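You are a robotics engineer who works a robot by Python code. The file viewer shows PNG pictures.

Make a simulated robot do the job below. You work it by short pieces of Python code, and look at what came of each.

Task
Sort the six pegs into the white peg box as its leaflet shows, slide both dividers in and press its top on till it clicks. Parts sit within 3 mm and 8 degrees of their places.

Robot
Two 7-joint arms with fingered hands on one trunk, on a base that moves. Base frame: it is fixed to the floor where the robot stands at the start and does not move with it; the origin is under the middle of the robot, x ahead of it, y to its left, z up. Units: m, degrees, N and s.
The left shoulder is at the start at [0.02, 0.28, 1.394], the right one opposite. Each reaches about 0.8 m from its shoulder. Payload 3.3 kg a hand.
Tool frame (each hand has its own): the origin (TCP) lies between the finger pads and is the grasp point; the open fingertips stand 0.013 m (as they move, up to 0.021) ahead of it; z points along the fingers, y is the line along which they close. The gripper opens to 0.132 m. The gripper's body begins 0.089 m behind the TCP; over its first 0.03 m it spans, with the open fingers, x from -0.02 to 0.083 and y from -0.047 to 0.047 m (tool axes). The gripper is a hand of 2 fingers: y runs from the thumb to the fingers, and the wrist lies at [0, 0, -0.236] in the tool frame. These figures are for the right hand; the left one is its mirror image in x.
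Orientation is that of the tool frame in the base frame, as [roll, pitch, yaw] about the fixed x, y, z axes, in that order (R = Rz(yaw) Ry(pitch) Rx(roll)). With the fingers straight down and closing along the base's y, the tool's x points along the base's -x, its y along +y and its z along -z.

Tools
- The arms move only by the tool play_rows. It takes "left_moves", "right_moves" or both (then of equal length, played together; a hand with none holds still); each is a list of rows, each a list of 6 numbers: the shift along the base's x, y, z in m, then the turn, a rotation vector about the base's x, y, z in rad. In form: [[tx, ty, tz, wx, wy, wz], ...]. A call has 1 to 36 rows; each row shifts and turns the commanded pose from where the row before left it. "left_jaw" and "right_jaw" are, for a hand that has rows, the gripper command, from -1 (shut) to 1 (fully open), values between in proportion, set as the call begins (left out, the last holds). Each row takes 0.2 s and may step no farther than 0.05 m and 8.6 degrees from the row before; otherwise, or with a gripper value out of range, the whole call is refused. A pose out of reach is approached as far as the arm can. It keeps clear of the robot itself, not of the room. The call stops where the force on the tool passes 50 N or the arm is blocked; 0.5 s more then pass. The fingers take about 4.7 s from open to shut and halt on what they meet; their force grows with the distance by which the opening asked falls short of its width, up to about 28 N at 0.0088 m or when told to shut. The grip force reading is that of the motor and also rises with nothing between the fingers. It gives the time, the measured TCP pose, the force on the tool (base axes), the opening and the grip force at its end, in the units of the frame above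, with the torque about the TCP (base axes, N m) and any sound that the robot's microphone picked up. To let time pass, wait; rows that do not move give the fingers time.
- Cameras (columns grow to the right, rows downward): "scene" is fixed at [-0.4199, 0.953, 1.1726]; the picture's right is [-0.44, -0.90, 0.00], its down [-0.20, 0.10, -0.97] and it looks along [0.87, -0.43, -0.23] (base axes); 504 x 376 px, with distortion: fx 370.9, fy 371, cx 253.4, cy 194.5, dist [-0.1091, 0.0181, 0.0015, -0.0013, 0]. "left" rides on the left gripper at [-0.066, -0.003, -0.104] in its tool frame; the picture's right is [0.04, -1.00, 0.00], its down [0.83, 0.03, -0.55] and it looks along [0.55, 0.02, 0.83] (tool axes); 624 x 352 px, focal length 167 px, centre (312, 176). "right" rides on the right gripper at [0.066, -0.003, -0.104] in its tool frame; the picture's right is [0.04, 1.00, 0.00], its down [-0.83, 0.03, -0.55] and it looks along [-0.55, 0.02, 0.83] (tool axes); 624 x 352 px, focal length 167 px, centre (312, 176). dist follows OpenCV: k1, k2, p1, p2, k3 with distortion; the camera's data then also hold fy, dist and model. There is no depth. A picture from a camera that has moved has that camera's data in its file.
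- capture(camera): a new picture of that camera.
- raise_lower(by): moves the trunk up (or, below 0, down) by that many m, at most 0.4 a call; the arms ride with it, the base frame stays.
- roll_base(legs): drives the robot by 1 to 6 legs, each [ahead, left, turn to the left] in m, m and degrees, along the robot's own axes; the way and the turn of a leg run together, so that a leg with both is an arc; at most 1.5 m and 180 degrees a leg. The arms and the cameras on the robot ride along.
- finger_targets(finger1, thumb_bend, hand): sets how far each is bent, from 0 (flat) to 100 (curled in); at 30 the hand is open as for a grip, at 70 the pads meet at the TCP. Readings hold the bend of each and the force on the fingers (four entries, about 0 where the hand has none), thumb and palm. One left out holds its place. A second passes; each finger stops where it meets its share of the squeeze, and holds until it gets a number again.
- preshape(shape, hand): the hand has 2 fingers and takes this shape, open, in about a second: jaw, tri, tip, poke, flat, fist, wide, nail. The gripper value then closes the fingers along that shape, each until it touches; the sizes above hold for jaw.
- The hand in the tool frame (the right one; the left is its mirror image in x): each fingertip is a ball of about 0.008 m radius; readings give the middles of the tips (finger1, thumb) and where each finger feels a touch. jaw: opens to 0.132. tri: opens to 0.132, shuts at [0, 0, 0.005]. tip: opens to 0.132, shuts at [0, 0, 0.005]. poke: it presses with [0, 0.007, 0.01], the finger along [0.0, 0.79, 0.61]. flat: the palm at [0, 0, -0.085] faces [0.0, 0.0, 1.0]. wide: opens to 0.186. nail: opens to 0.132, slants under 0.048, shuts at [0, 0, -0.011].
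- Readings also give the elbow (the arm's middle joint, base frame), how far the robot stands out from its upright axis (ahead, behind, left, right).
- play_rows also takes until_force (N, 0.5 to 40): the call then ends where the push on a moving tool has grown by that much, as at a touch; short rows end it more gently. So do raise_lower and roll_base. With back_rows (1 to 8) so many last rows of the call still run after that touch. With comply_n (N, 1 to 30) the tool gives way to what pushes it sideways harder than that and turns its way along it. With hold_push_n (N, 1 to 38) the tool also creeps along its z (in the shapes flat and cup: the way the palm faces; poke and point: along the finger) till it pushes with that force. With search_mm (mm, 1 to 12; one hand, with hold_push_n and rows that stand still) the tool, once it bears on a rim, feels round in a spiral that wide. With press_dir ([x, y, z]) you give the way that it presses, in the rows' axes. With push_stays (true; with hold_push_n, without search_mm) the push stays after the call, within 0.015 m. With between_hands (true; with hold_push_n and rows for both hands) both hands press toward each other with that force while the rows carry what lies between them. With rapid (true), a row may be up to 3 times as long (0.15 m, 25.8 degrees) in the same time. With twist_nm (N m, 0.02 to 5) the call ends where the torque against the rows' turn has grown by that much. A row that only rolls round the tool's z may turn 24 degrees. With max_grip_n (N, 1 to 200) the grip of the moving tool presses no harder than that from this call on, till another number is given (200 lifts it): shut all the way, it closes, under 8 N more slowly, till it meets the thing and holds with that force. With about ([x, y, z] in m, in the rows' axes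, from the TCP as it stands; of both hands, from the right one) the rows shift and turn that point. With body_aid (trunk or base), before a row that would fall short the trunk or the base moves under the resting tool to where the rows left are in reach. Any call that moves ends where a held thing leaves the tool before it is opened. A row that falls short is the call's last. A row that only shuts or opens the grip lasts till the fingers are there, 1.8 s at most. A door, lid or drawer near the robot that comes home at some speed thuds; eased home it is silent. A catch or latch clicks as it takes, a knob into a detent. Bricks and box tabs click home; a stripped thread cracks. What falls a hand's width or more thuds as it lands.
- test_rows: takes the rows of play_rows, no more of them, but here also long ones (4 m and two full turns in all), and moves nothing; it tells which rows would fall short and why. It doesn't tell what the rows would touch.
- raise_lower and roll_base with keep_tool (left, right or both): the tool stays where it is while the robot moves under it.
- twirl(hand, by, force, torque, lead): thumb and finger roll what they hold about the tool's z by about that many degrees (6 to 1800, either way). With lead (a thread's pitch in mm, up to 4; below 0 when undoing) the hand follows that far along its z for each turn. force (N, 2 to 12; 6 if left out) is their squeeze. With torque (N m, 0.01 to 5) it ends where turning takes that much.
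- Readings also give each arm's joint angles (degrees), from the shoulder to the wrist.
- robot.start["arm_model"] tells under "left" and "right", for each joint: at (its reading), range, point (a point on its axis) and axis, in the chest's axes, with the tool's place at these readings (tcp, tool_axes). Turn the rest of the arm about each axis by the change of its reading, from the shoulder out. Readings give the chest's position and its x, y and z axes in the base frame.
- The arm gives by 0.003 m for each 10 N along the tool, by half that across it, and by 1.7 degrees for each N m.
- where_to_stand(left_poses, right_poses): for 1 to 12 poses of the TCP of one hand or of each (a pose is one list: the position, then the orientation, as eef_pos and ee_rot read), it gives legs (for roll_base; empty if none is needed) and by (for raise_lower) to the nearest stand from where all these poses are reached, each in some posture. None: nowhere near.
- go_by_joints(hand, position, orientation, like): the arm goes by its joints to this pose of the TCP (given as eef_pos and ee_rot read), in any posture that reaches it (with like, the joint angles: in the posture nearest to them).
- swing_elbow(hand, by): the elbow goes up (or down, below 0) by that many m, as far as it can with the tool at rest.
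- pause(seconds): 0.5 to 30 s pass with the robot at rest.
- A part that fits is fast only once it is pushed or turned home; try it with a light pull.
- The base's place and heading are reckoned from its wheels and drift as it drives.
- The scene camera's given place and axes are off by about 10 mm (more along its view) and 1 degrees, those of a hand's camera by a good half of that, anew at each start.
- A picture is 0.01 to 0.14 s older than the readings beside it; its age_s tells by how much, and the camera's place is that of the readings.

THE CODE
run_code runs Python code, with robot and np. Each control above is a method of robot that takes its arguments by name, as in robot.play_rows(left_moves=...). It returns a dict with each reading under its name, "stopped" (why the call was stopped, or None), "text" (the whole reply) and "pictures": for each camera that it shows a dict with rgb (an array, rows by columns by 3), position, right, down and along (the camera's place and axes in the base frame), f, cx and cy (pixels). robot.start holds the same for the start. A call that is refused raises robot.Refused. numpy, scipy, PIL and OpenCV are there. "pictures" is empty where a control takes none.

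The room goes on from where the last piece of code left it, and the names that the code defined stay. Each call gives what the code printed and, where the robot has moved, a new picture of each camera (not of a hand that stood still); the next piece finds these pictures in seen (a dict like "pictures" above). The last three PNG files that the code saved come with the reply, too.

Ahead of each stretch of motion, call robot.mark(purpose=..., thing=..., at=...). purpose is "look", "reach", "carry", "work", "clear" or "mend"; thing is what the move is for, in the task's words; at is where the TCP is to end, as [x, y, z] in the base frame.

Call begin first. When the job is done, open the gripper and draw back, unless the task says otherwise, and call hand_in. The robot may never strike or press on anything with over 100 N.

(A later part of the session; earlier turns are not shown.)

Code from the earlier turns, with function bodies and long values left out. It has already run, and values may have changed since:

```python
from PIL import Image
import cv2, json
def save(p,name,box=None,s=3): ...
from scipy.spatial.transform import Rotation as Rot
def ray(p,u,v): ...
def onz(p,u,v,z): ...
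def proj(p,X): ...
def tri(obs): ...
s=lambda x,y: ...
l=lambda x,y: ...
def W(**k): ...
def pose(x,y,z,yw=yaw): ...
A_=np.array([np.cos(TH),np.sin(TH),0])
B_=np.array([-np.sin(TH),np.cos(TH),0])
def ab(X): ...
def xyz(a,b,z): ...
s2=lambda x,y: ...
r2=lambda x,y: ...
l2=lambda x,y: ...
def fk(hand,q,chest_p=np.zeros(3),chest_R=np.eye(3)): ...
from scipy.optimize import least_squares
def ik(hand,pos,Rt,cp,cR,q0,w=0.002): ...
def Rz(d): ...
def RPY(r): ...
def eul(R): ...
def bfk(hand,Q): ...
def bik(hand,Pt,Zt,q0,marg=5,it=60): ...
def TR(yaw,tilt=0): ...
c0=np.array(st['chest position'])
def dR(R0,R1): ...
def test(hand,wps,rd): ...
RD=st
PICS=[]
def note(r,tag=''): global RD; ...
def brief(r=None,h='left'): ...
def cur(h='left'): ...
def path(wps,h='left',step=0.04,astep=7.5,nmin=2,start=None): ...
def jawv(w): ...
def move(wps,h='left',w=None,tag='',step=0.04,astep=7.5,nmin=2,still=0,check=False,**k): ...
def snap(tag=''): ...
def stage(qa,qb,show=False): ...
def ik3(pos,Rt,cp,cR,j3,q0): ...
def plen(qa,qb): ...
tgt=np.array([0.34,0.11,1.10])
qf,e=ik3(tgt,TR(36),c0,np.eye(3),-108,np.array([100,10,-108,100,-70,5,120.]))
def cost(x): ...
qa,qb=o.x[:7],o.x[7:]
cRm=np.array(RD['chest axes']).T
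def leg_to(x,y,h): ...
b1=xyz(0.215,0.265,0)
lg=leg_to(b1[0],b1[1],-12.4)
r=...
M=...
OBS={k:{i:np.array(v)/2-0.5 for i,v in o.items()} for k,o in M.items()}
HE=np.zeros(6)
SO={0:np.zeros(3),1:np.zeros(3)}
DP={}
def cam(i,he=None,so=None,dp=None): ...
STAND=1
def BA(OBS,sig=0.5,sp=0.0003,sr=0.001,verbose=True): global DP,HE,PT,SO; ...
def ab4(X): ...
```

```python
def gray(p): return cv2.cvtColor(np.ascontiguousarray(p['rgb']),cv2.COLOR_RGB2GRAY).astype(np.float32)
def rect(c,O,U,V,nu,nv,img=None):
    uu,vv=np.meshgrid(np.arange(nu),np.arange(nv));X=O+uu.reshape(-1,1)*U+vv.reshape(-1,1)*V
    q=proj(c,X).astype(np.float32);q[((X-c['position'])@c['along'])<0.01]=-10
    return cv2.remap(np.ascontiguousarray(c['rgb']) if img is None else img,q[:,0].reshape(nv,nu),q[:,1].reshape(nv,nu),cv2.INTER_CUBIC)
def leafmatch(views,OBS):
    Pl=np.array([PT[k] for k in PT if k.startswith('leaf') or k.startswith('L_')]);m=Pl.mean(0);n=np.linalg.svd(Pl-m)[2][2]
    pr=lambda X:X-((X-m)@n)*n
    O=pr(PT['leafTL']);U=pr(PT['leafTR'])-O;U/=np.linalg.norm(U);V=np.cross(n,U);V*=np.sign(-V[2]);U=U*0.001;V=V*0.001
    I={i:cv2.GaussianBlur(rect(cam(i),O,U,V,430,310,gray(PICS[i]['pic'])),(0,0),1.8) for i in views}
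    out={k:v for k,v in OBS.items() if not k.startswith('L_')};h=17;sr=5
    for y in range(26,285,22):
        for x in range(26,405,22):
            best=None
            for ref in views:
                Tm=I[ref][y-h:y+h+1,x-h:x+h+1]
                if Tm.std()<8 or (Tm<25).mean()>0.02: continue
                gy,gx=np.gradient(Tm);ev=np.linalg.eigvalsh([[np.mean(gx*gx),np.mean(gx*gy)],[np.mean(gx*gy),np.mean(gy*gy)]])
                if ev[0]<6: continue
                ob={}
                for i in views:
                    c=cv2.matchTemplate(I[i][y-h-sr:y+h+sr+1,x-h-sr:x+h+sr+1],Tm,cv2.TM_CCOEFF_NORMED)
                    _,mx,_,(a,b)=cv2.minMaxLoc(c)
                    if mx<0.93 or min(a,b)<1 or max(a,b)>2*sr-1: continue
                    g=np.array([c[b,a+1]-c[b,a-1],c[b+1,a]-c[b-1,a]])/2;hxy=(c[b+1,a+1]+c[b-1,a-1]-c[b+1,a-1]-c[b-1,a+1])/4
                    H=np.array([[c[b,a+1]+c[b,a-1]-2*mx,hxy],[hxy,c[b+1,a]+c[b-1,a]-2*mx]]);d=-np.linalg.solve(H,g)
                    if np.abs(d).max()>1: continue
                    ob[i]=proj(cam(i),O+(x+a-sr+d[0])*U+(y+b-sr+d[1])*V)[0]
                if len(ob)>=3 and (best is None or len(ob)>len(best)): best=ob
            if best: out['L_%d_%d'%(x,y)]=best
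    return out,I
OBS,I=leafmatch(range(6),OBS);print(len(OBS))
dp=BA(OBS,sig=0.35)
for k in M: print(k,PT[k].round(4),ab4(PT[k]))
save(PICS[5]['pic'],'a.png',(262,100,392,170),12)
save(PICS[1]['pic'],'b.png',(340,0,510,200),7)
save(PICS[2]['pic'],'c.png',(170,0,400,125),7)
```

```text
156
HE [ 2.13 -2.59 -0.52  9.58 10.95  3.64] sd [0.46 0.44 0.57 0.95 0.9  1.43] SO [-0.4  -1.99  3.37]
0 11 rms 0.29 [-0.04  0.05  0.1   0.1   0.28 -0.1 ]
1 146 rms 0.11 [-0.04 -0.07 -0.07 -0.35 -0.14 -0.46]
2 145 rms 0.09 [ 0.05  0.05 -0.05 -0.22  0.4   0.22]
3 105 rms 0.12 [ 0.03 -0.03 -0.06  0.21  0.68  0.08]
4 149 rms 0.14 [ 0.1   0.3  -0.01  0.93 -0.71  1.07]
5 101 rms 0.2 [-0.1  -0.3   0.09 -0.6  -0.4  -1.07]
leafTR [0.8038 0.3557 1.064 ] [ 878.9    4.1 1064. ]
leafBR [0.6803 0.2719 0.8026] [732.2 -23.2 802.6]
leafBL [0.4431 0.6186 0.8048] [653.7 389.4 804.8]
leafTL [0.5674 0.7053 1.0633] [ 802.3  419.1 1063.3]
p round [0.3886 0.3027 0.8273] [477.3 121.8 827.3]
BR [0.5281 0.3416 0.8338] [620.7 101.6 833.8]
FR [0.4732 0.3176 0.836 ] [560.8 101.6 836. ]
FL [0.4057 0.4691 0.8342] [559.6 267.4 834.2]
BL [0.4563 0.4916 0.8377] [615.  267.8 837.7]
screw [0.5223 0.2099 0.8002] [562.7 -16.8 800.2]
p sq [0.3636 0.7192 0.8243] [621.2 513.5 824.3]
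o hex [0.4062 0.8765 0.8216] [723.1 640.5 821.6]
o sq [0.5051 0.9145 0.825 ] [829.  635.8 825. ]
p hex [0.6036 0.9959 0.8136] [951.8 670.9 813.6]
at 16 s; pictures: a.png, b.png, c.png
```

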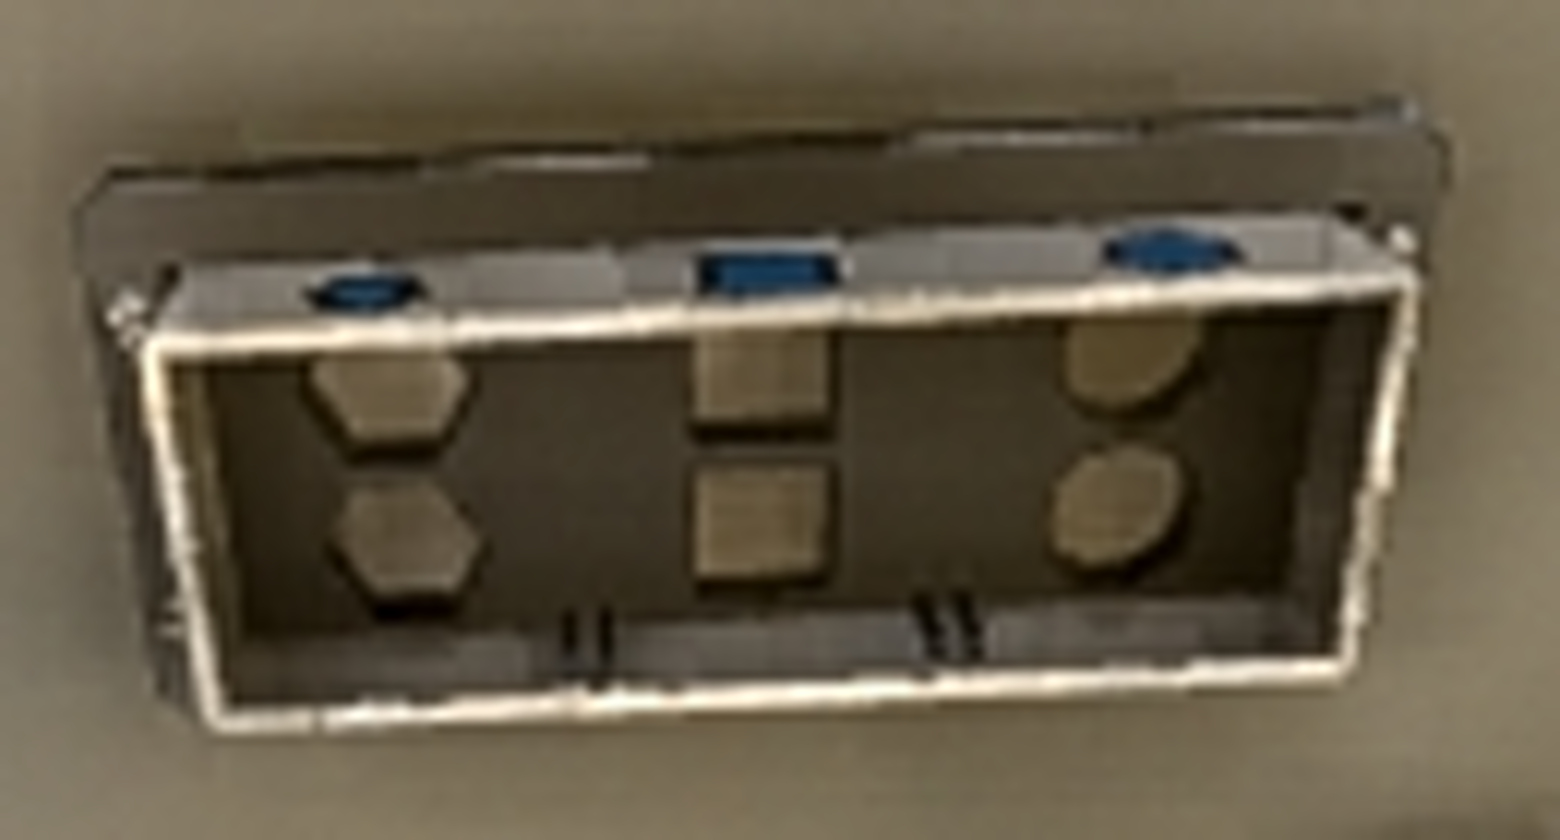

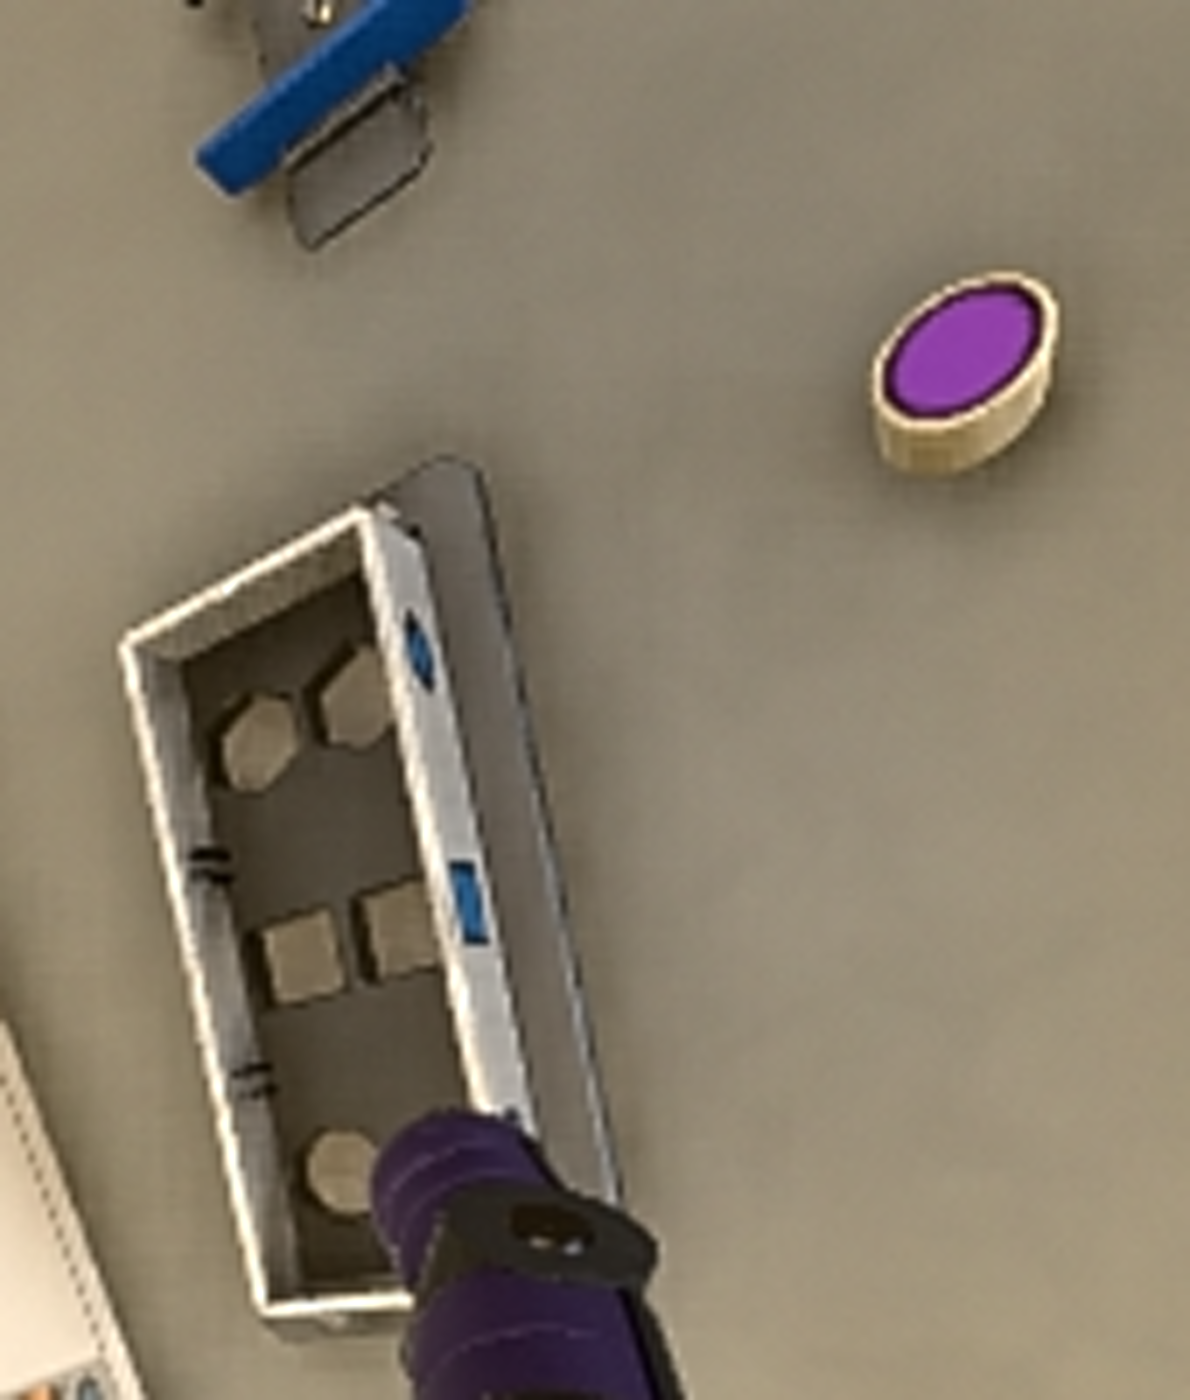

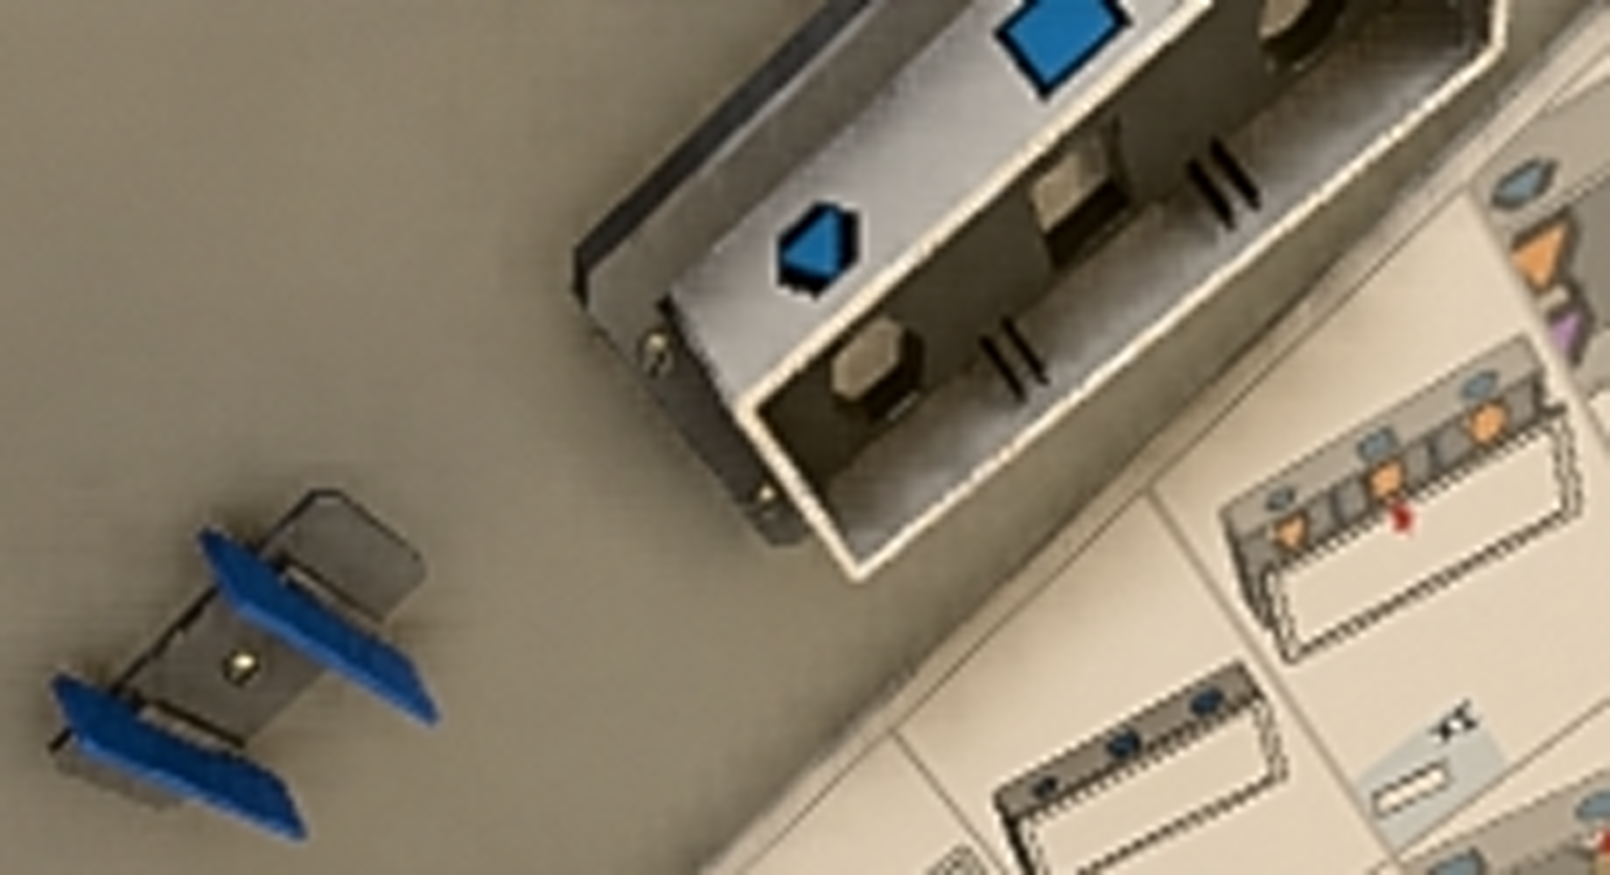

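```python
DP=dp
def topview(i,a0,a1,b0,b1,z,s=6,c=None):
    # picture: left = +b, up = +a ; s px per mm ; a,b,z in mm
    c=c or cam(i)
    return rect(c,xyz(a1/1e3,b1/1e3,z/1e3),-B_/1e3/s,-A_/1e3/s,int((b1-b0)*s),int((a1-a0)*s))
def grid(im,a0,a1,b0,b1,s=6,d=10):
    im=im.copy()
    for a in range(int(np.ceil(a0/d))*d,int(a1),d):
        for b in range(int(np.ceil(b0/d))*d,int(b1),d):
            cv2.circle(im,(int(round((b1-b)*s)),int(round((a1-a)*s))),1,(0,255,0),-1)
        cv2.putText(im,str(a),(0,int((a1-a)*s)),0,0.4,(255,255,0),1)
    for b in range(int(np.ceil(b0/d))*d,int(b1),d): cv2.putText(im,str(b),(int((b1-b)*s)-12,12),0,0.4,(255,255,0),1)
    return im
def gam(im,g=0.7): return (255*(im/255.)**g).astype(np.uint8)
bx=(550,630,90,280)
Image.fromarray(np.vstack([grid(topview(i,*bx,835),*bx) for i in (0,1,5)])).save('a.png')
Image.fromarray(np.vstack([grid(gam(topview(i,*bx,808)),*bx) for i in (0,1,5)])).save('b.png')
Image.fromarray(np.vstack([grid(gam(topview(i,*bx,808)),*bx) for i in (2,3,4)])).save('c.png')
```

```text
at 16 s; pictures: a.png, b.png, c.png
```

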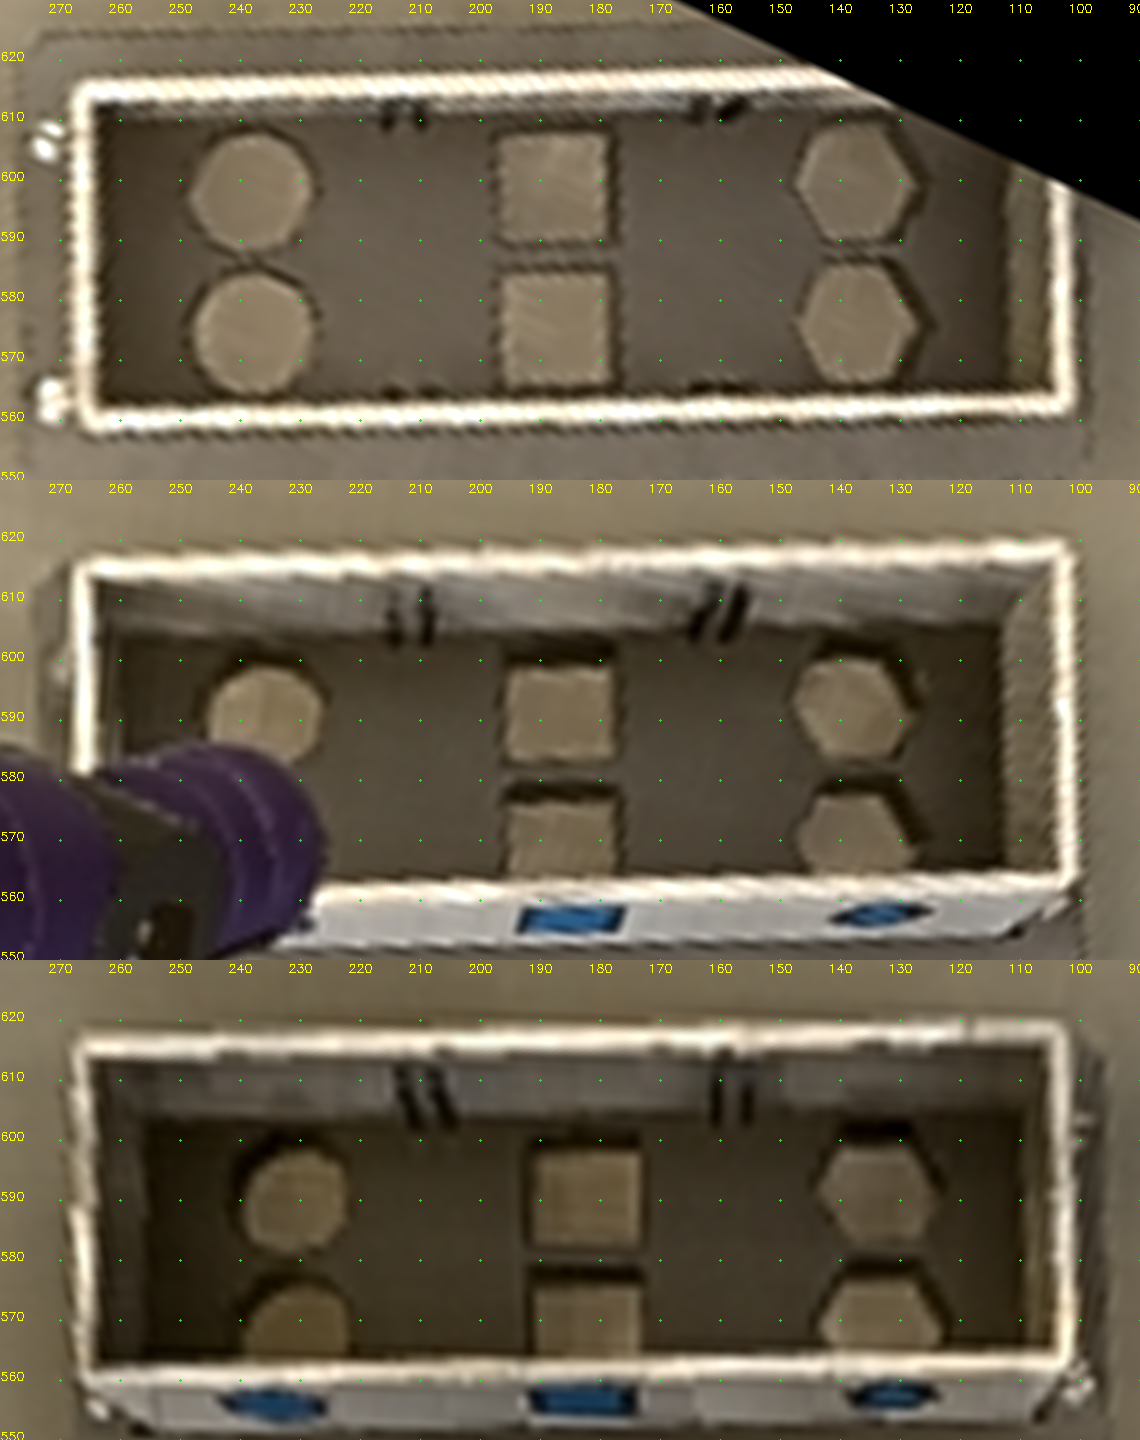

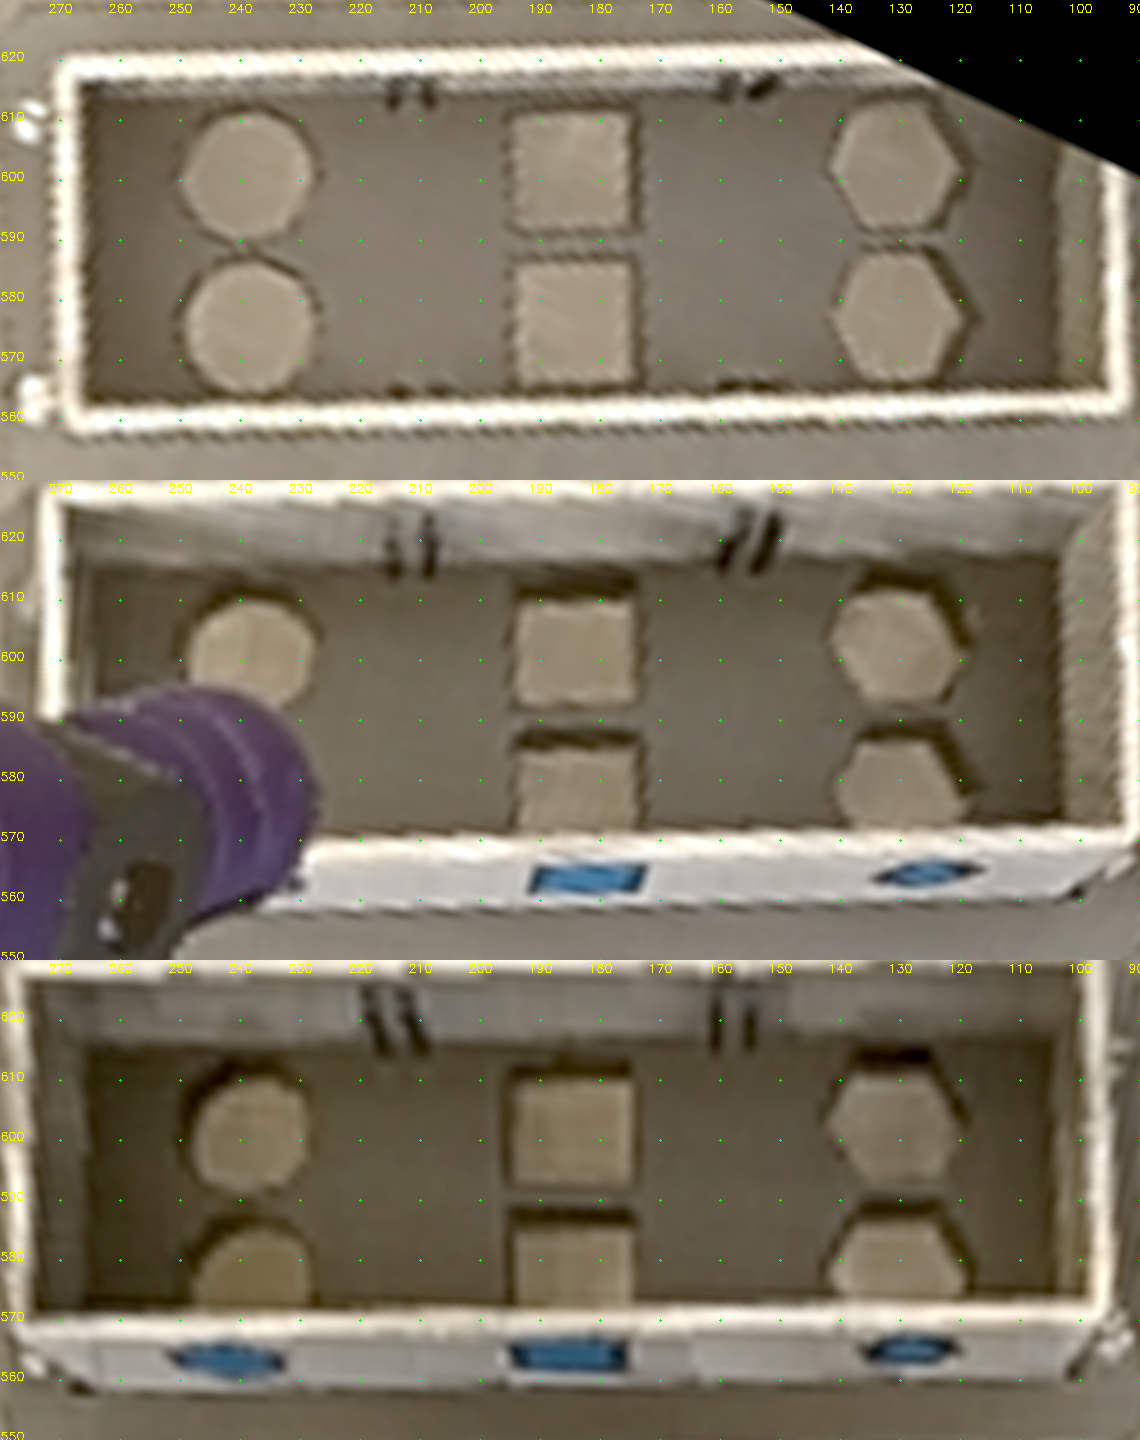

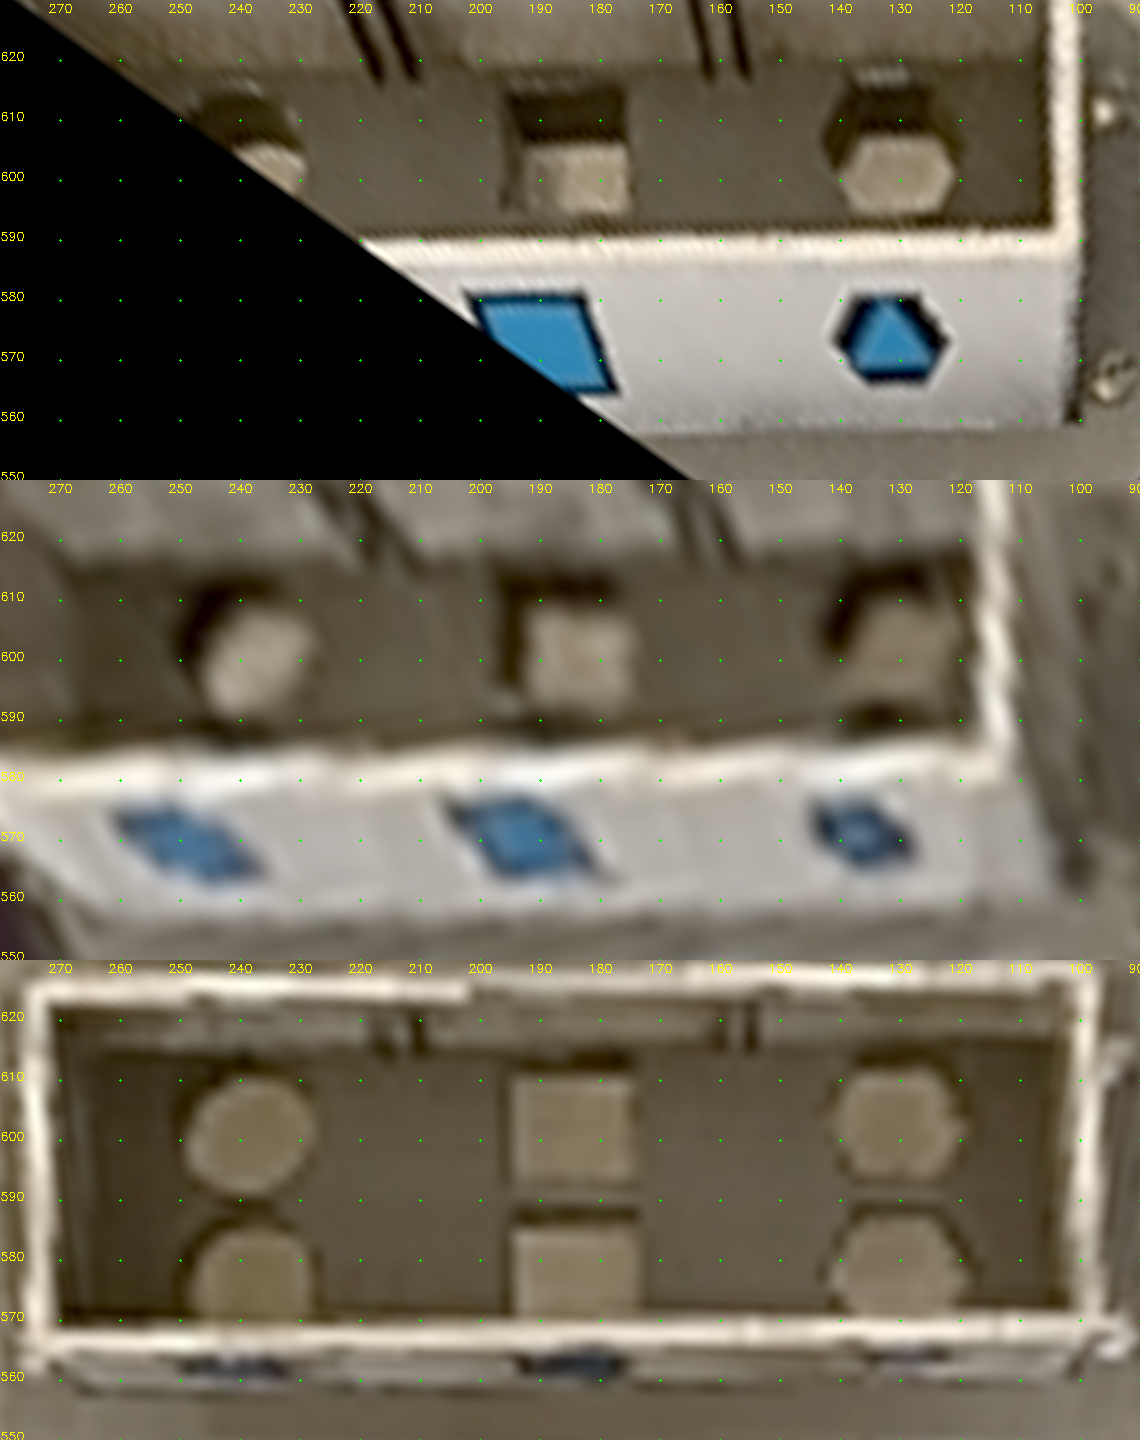

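```python
BY=23.6+0.95
pr_=PT['p round'].copy()
robot.mark(purpose='reach',thing='purple round peg',at=[pr_[0],pr_[1],0.828])
print(test('left',[([pr_[0],pr_[1],0.87],TR(BY)),([pr_[0],pr_[1],0.826],TR(BY))],RD)['text'])
r=move([([pr_[0],pr_[1],0.865],TR(BY))],w=0.04,step=0.0125,check=True,still=3)
print(r['text'])
save(snap('over p round')['pic'],'a.png',(180,80,444,300),6)
```

```text
every row is in reach
left fingertips at the last pose, as now bent (base frame): [[0.42, 0.236, 0.821], [0.358, 0.372, 0.82]]
t 19.7 stopped None | pos [0.3899, 0.3039, 0.8637] rot [180.0, -0.2, 24.4] F [0.5, 0.7, -0.2] w 0.0389 gf 0.0 q [87.4, -6.6, -114.4, 92.9, -66.2, -4.6, 135.9] chest z 1.2806
    left_mean force : [0.08, 0.08, 0.06]
    right_mean force : [0.02, -0.03, 0.05]
    left joints allow a turn about the tool's z of : [150.0, -40.0]
t: 19.7
left_eef_pos: [0.3899, 0.3039, 0.8637]
left_ee_rot: [180.0, -0.2, 24.4]
left_ft_force: [0.5, 0.7, -0.2]
left_mean force: [0.08, 0.08, 0.06]
left_wrist_torque: [-0.01, 0.01, -0.01]
left_grip_width: 0.0389
left_grip_force: 0.0
left_shape: jaw
left_bend: [58.0, 58.0]
left_finger forces: [0.0, 0.1, 0.1, 0.0, 0.0, 0.0]
left_fingertips: [[0.0005, 0.028, 0.0052], [0.0005, -0.0276, 0.0053]]
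left_joint angles: [87.4, -6.6, -114.4, 92.9, -66.2, -4.6, 135.9]
left_elbow: [0.4378, 0.4806, 1.2558]
right_eef_pos: [0.3134, -0.0575, 1.1049]
right_ee_rot: [180.0, -0.2, 167.9]
right_ft_force: [-0.3, 0.2, 0.0]
right_mean force: [0.02, -0.03, 0.05]
right_wrist_torque: [0.01, -0.01, -0.01]
right_grip_width: 0.1319
right_grip_force: 0.0
right_shape: jaw
right_bend: [30.0, 30.0]
right_finger forces: [0.1, 0.0, 0.1, 0.1, 0.0, 0.0]
right_fingertips: [[0.0002, 0.0738, 0.0054], [-0.0001, -0.0744, 0.0053]]
right_joint angles: [135.0, 52.6, -113.9, 129.0, -83.9, 27.9, 72.2]
right_elbow: [0.1519, -0.1879, 1.414]
left joints allow a turn about the tool's z of: [150.0, -40.0]
trunk travel left (down, up): [-0.565, 0.196]
robot x, y, heading: [0.0897, 0.3299, -12.0]
stands out: [0.364, 0.286, 0.336, 0.567]
chest position: [0.0946, 0.3259, 1.2806]
chest axes: [[0.9777, -0.2097, -0.012], [0.2097, 0.9778, 0.0016], [0.0114, -0.0041, 0.9999]]
at 20 s; pictures: scene, left, a.png
```

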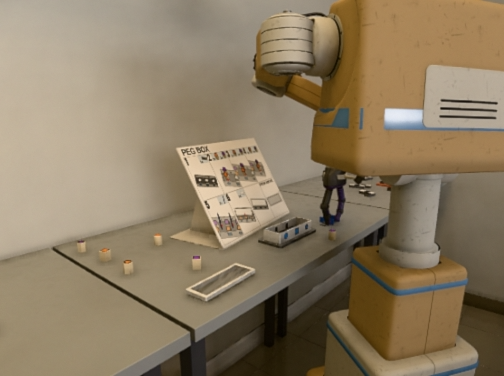

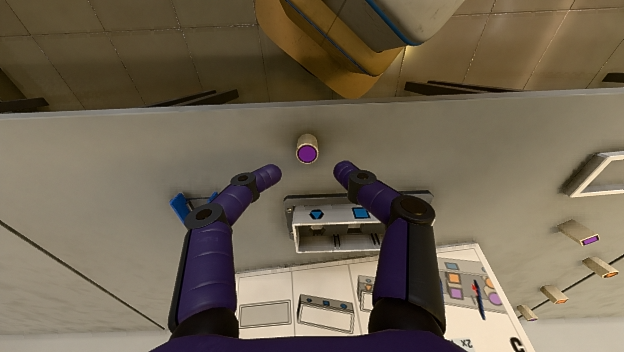

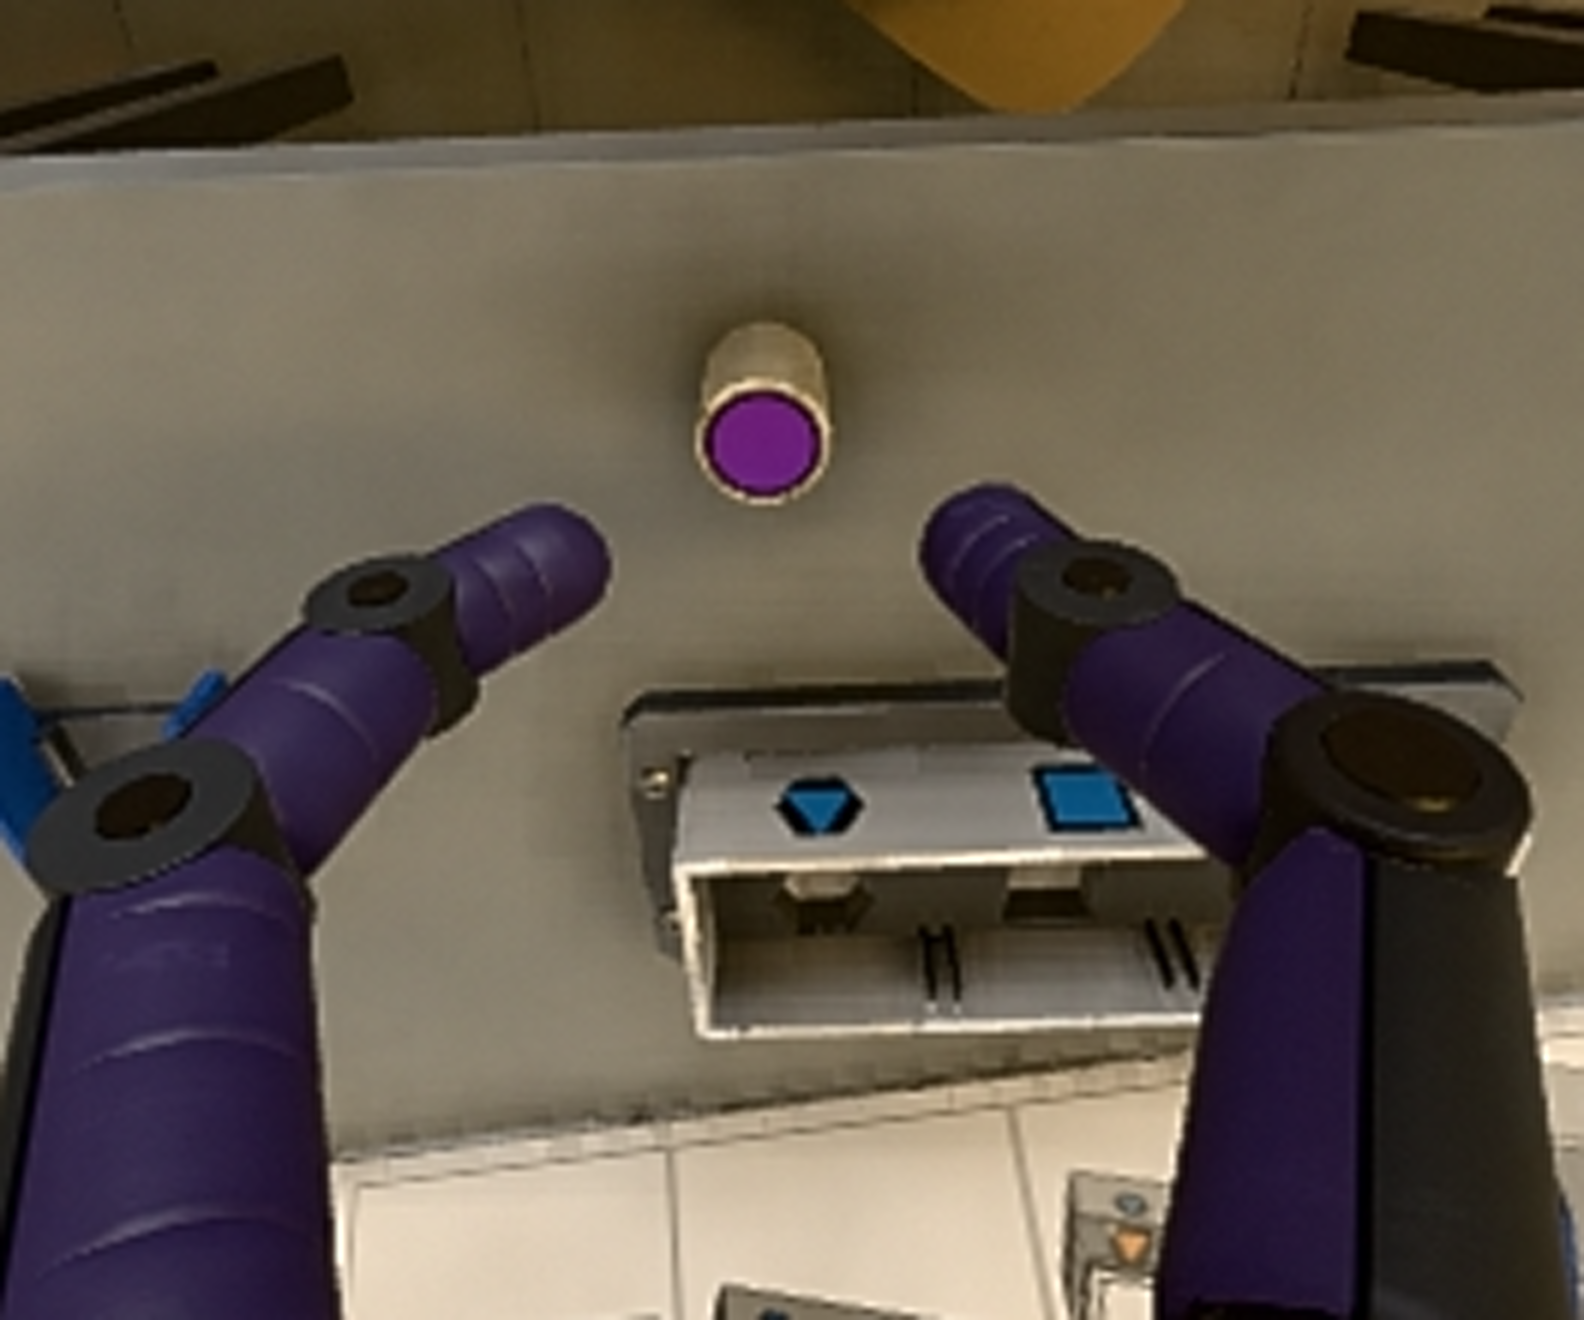

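```python
from scipy.ndimage import map_coordinates
def toolpose(i): return PICS[i]['pos'],RPY(PICS[i]['rot'])
# tool pose from the camera's given pose (finer than the rounded angles)
CN=[];ON=[]
for i in range(len(PICS)):
    p,R=toolpose(i);c=PICS[i]['pic'];CN.append(R.T@np.stack([c['right'],c['down'],c['along']],1));ON.append(R.T@(c['position']-p))
print((np.array(ON)*1000).round(2));CNm=Rot.from_matrix(CN).mean().as_matrix();ONm=np.mean(ON,0)
print([np.degrees(dR(CNm,c)).round(2).tolist() for c in CN])
def toolcam(i):
    o=ONm+CNm@HE[:3];C=CNm@Rot.from_rotvec(HE[3:]).as_matrix()
    return dict(position=o,right=C[:,0],down=C[:,1],along=C[:,2],f=167.4,cx=311.5,cy=175.5,rgb=PICS[i]['pic']['rgb'])
def overlay(c,curves,box,s,name=None,g=1.0):
    im=cv2.resize(np.ascontiguousarray(gam(c['rgb'],g)[box[1]:box[3],box[0]:box[2]]),None,fx=s,fy=s,interpolation=cv2.INTER_CUBIC)
    for X in curves:
        q=(proj(c,X)+0.5-[box[0],box[1]])*s-0.5
        for u,v in q:
            if abs(u)<5000 and abs(v)<5000: cv2.circle(im,(int(round(u)),int(round(v))),1,(0,255,0),-1)
    if name: Image.fromarray(im).save(name)
    return im
def circ(C,r,n=36):
    t=np.linspace(0,2*np.pi,n,endpoint=False);return np.array(C)+r*np.stack([np.cos(t),np.sin(t),0*t],1)
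def ball(c,C,r,n=36):
    d=np.array(C)-c['position'];D=np.linalg.norm(d);d/=D;u=np.cross(d,[0.3,0.2,0.9]);u/=np.linalg.norm(u);v=np.cross(d,u);t=np.linspace(0,2*np.pi,n,endpoint=False)[:,None]
    return np.array(C)-d*r*r/D+r*np.sqrt(1-r*r/D/D)*(u*np.cos(t)+v*np.sin(t))
def chroma(im,col):
    f=im.astype(np.float32)
    return (f[...,2]-f[...,1]) if col=='p' else (f[...,0]-f[...,1])
def blob(c,X,col,rad=0.013):
    X=np.array(X,float)
    for it in range(3):
        n=131;O=X-[0.013,0.013,0];ch=rect(c,O,np.array([2e-4,0,0]),np.array([0,2e-4,0]),n,n,chroma(c['rgb'],col))
        yy,xx=np.mgrid[:n,:n];m=np.hypot(xx-65,yy-65)*2e-4<rad
        hi=np.percentile(ch[m],95);lo=np.percentile(ch[m],20);w=np.clip((ch-(lo+0.35*(hi-lo)))/(0.3*(hi-lo)),0,1)*m
        X=O+[2e-4*(w*xx).sum()/w.sum(),2e-4*(w*yy).sum()/w.sum(),0]
    return X
ob={}
for i in (0,1,3,4,5,6):
    X=blob(cam(i),PT['p round'],'p');ob[i]=proj(cam(i),X)[0];print(i,ab4(X))
OBS['p round']=ob;X,e=tri([(cam(i),*uv) for i,uv in ob.items()]);print(X,ab4(X),e)
tc=toolcam(6)
def onx(c,u,v,x):
    o,d=ray(c,u,v);return o+d*(x-o[0])/d[0]
for u,v,x in ((375,590,-.009),(1097,578,-.009),(143,806,-.0115),(1402,762,-.0115)): print((onx(tc,180+u/6-.5,80+v/6-.5,x)*1000).round(1))
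overlay(tc,[ball(tc,t,0.008) for t in PICS[6]['tips']],(240,140,380,210),10,'a.png')
overlay(cam(6),[circ(X,0.011),circ(X-[0,0,0.032],0.011)],(285,125,330,170),20,'b.png');
```

```text
[[ -65.69   -4.15 -104.72]
 [ -66.89   -3.93 -103.8 ]
 [ -67.3    -3.55 -104.82]
 [ -66.12   -1.28 -104.67]
 [ -68.66   -2.12 -104.91]
 [ -66.22   -2.59 -104.99]
 [ -66.65   -1.63 -104.13]]
[[0.2, -0.01, 0.1], [-0.05, 0.13, -0.06], [-0.12, 0.07, 0.08], [-0.02, 0.05, 0.06], [0.02, -0.11, 0.07], [-0.03, -0.07, -0.06], [-0.0, -0.06, -0.2]]
0 [477.7 122.1 827.3]
1 [477.7 121.6 827.3]
3 [477.2 121.2 827.3]
4 [477.8 121.7 827.3]
5 [477.7 122.  827.3]
6 [476.7 121.1 827.3]
[0.38899231 0.3025629  0.82617927] [477.6 121.5 826.2] [array([ 0.1, -0.1]), array([0.1, 0.2]), array([-0.1, -0.1]), array([-0. , -0.1]), array([-0.3, -0.1]), array([0.5, 0.3])]
[ -9.   42.4 -10.7]
[ -9.  -36.4 -13.8]
[-11.5  48.9 -45.2]
[-11.5 -51.9 -45.4]
at 20 s; pictures: a.png, b.png
```

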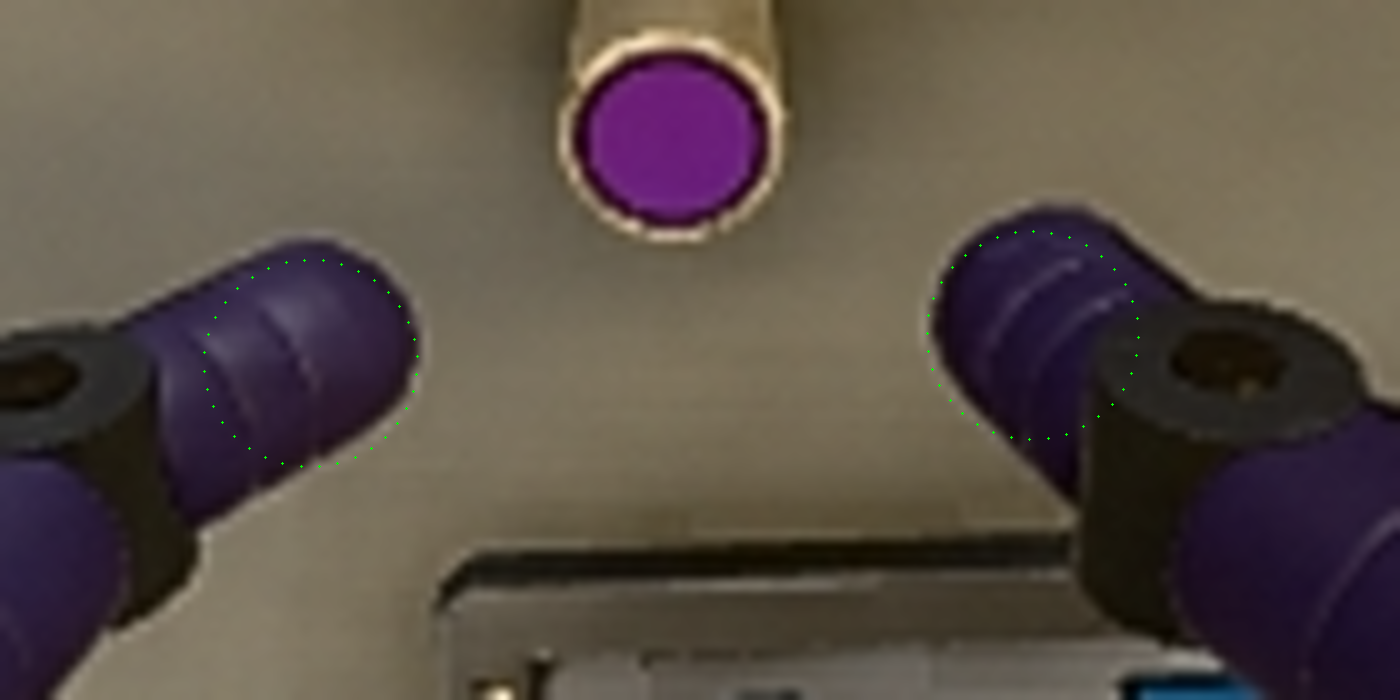

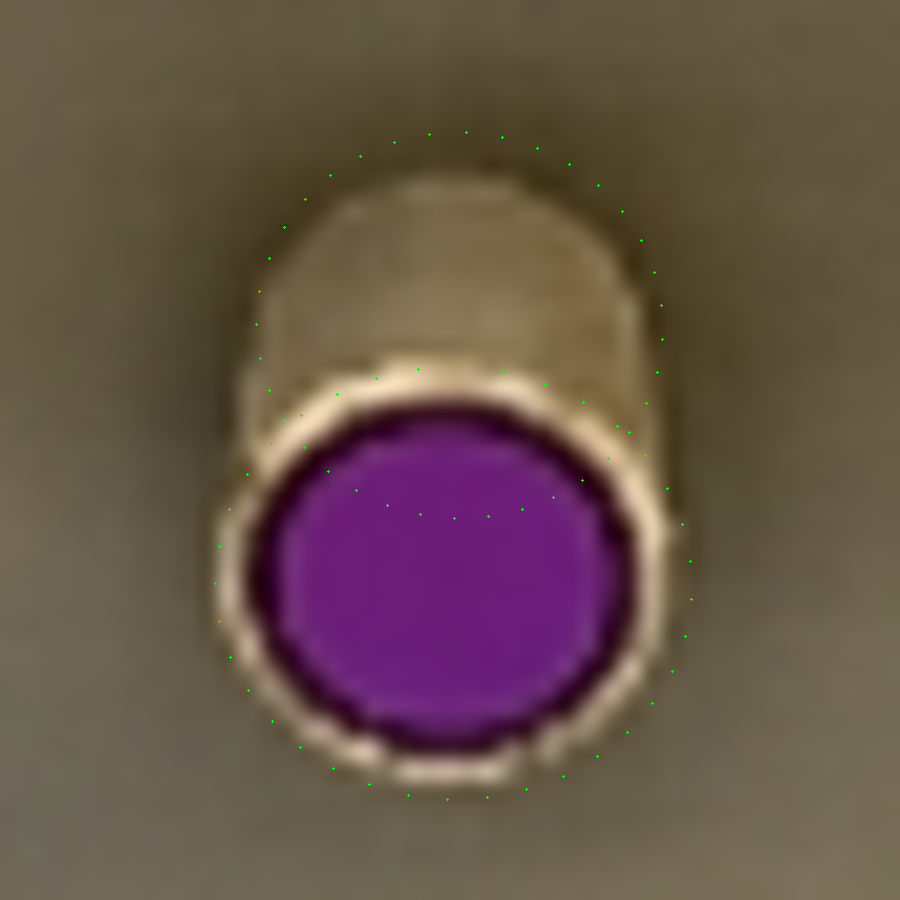

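```python
r1=robot.capture(camera='left');print(r1.keys());print(r1['pictures']['left']['position'],PICS[6]['pic']['position'],seen['left']['position'],r1.get('left_eef_pos'),r1['pictures']['left']['right'],PICS[6]['pic']['right'])
PICS[6]['stand']=1
for k,uv in {'FR':(672,860),'BR':(700,1039)}.items(): OBS[k][6]=np.array([180+uv[0]/6-.5,80+uv[1]/6-.5])
OBS,I=leafmatch(range(7),OBS)
dp=BA(OBS,sig=0.2,sp=0.002,sr=0.005)
for i in range(7):
    p,R=toolpose(i);c=PICS[i]['pic'];C=np.stack([c['right'],c['down'],c['along']],1)
    print(i,'eef-cam',((p+R@ONm-c['position'])*1000).round(2),(dR(C,R@CNm)*1000).round(2))
```

```text
dict_keys(['stopped', 'text', 'taken', 'pictures'])
[0.3282 0.2777 0.9676] [0.3282 0.2777 0.9676] [0.3282 0.2777 0.9676] None [-3.786e-01  9.255e-01  4.000e-04] [-3.786e-01  9.255e-01  4.000e-04]
HE [ 1.86 -2.36 -2.1   7.01 10.64  3.69] sd [1.35 1.57 2.04 2.79 2.91 4.07] SO [ 0.73 -2.18  4.35]
0 13 rms 0.19 [ 0.62  0.37  0.35 -1.47  2.34  0.24]
1 154 rms 0.11 [-0.79  0.05 -0.16 -1.82 -2.48 -3.85]
2 152 rms 0.1 [0.24 0.26 0.73 0.49 0.59 1.33]
3 106 rms 0.11 [-0.07 -0.72 -0.59  0.58  2.18  1.88]
4 154 rms 0.14 [-0.16  0.02 -0.47  1.17 -1.09  1.27]
5 101 rms 0.25 [-0.17 -0.53 -0.36 -0.24 -1.02 -1.04]
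6 29 rms 0.09 [ 0.32  0.53  0.5   0.   -0.43 -0.27]
0 eef-cam [ 1.1   1.4  -0.13] [3.51 0.2  1.78]
1 eef-cam [0.31 0.44 1.31] [-0.84  0.22 -2.55]
2 eef-cam [ 0.61 -0.74 -0.2 ] [ 0.43 -0.06  2.72]
3 eef-cam [-1.41  0.79 -0.08] [-0.26  0.95  1.13]
4 eef-cam [ 1.45  1.34 -0.33] [ 0.52 -1.93  1.23]
5 eef-cam [-0.59 -0.09 -0.41] [ 1.02 -0.83 -0.99]
6 eef-cam [-0.59  0.96  0.44] [ 0.47 -0.96 -3.52]
at 20 s; pictures: none, as the robot has not moved
```

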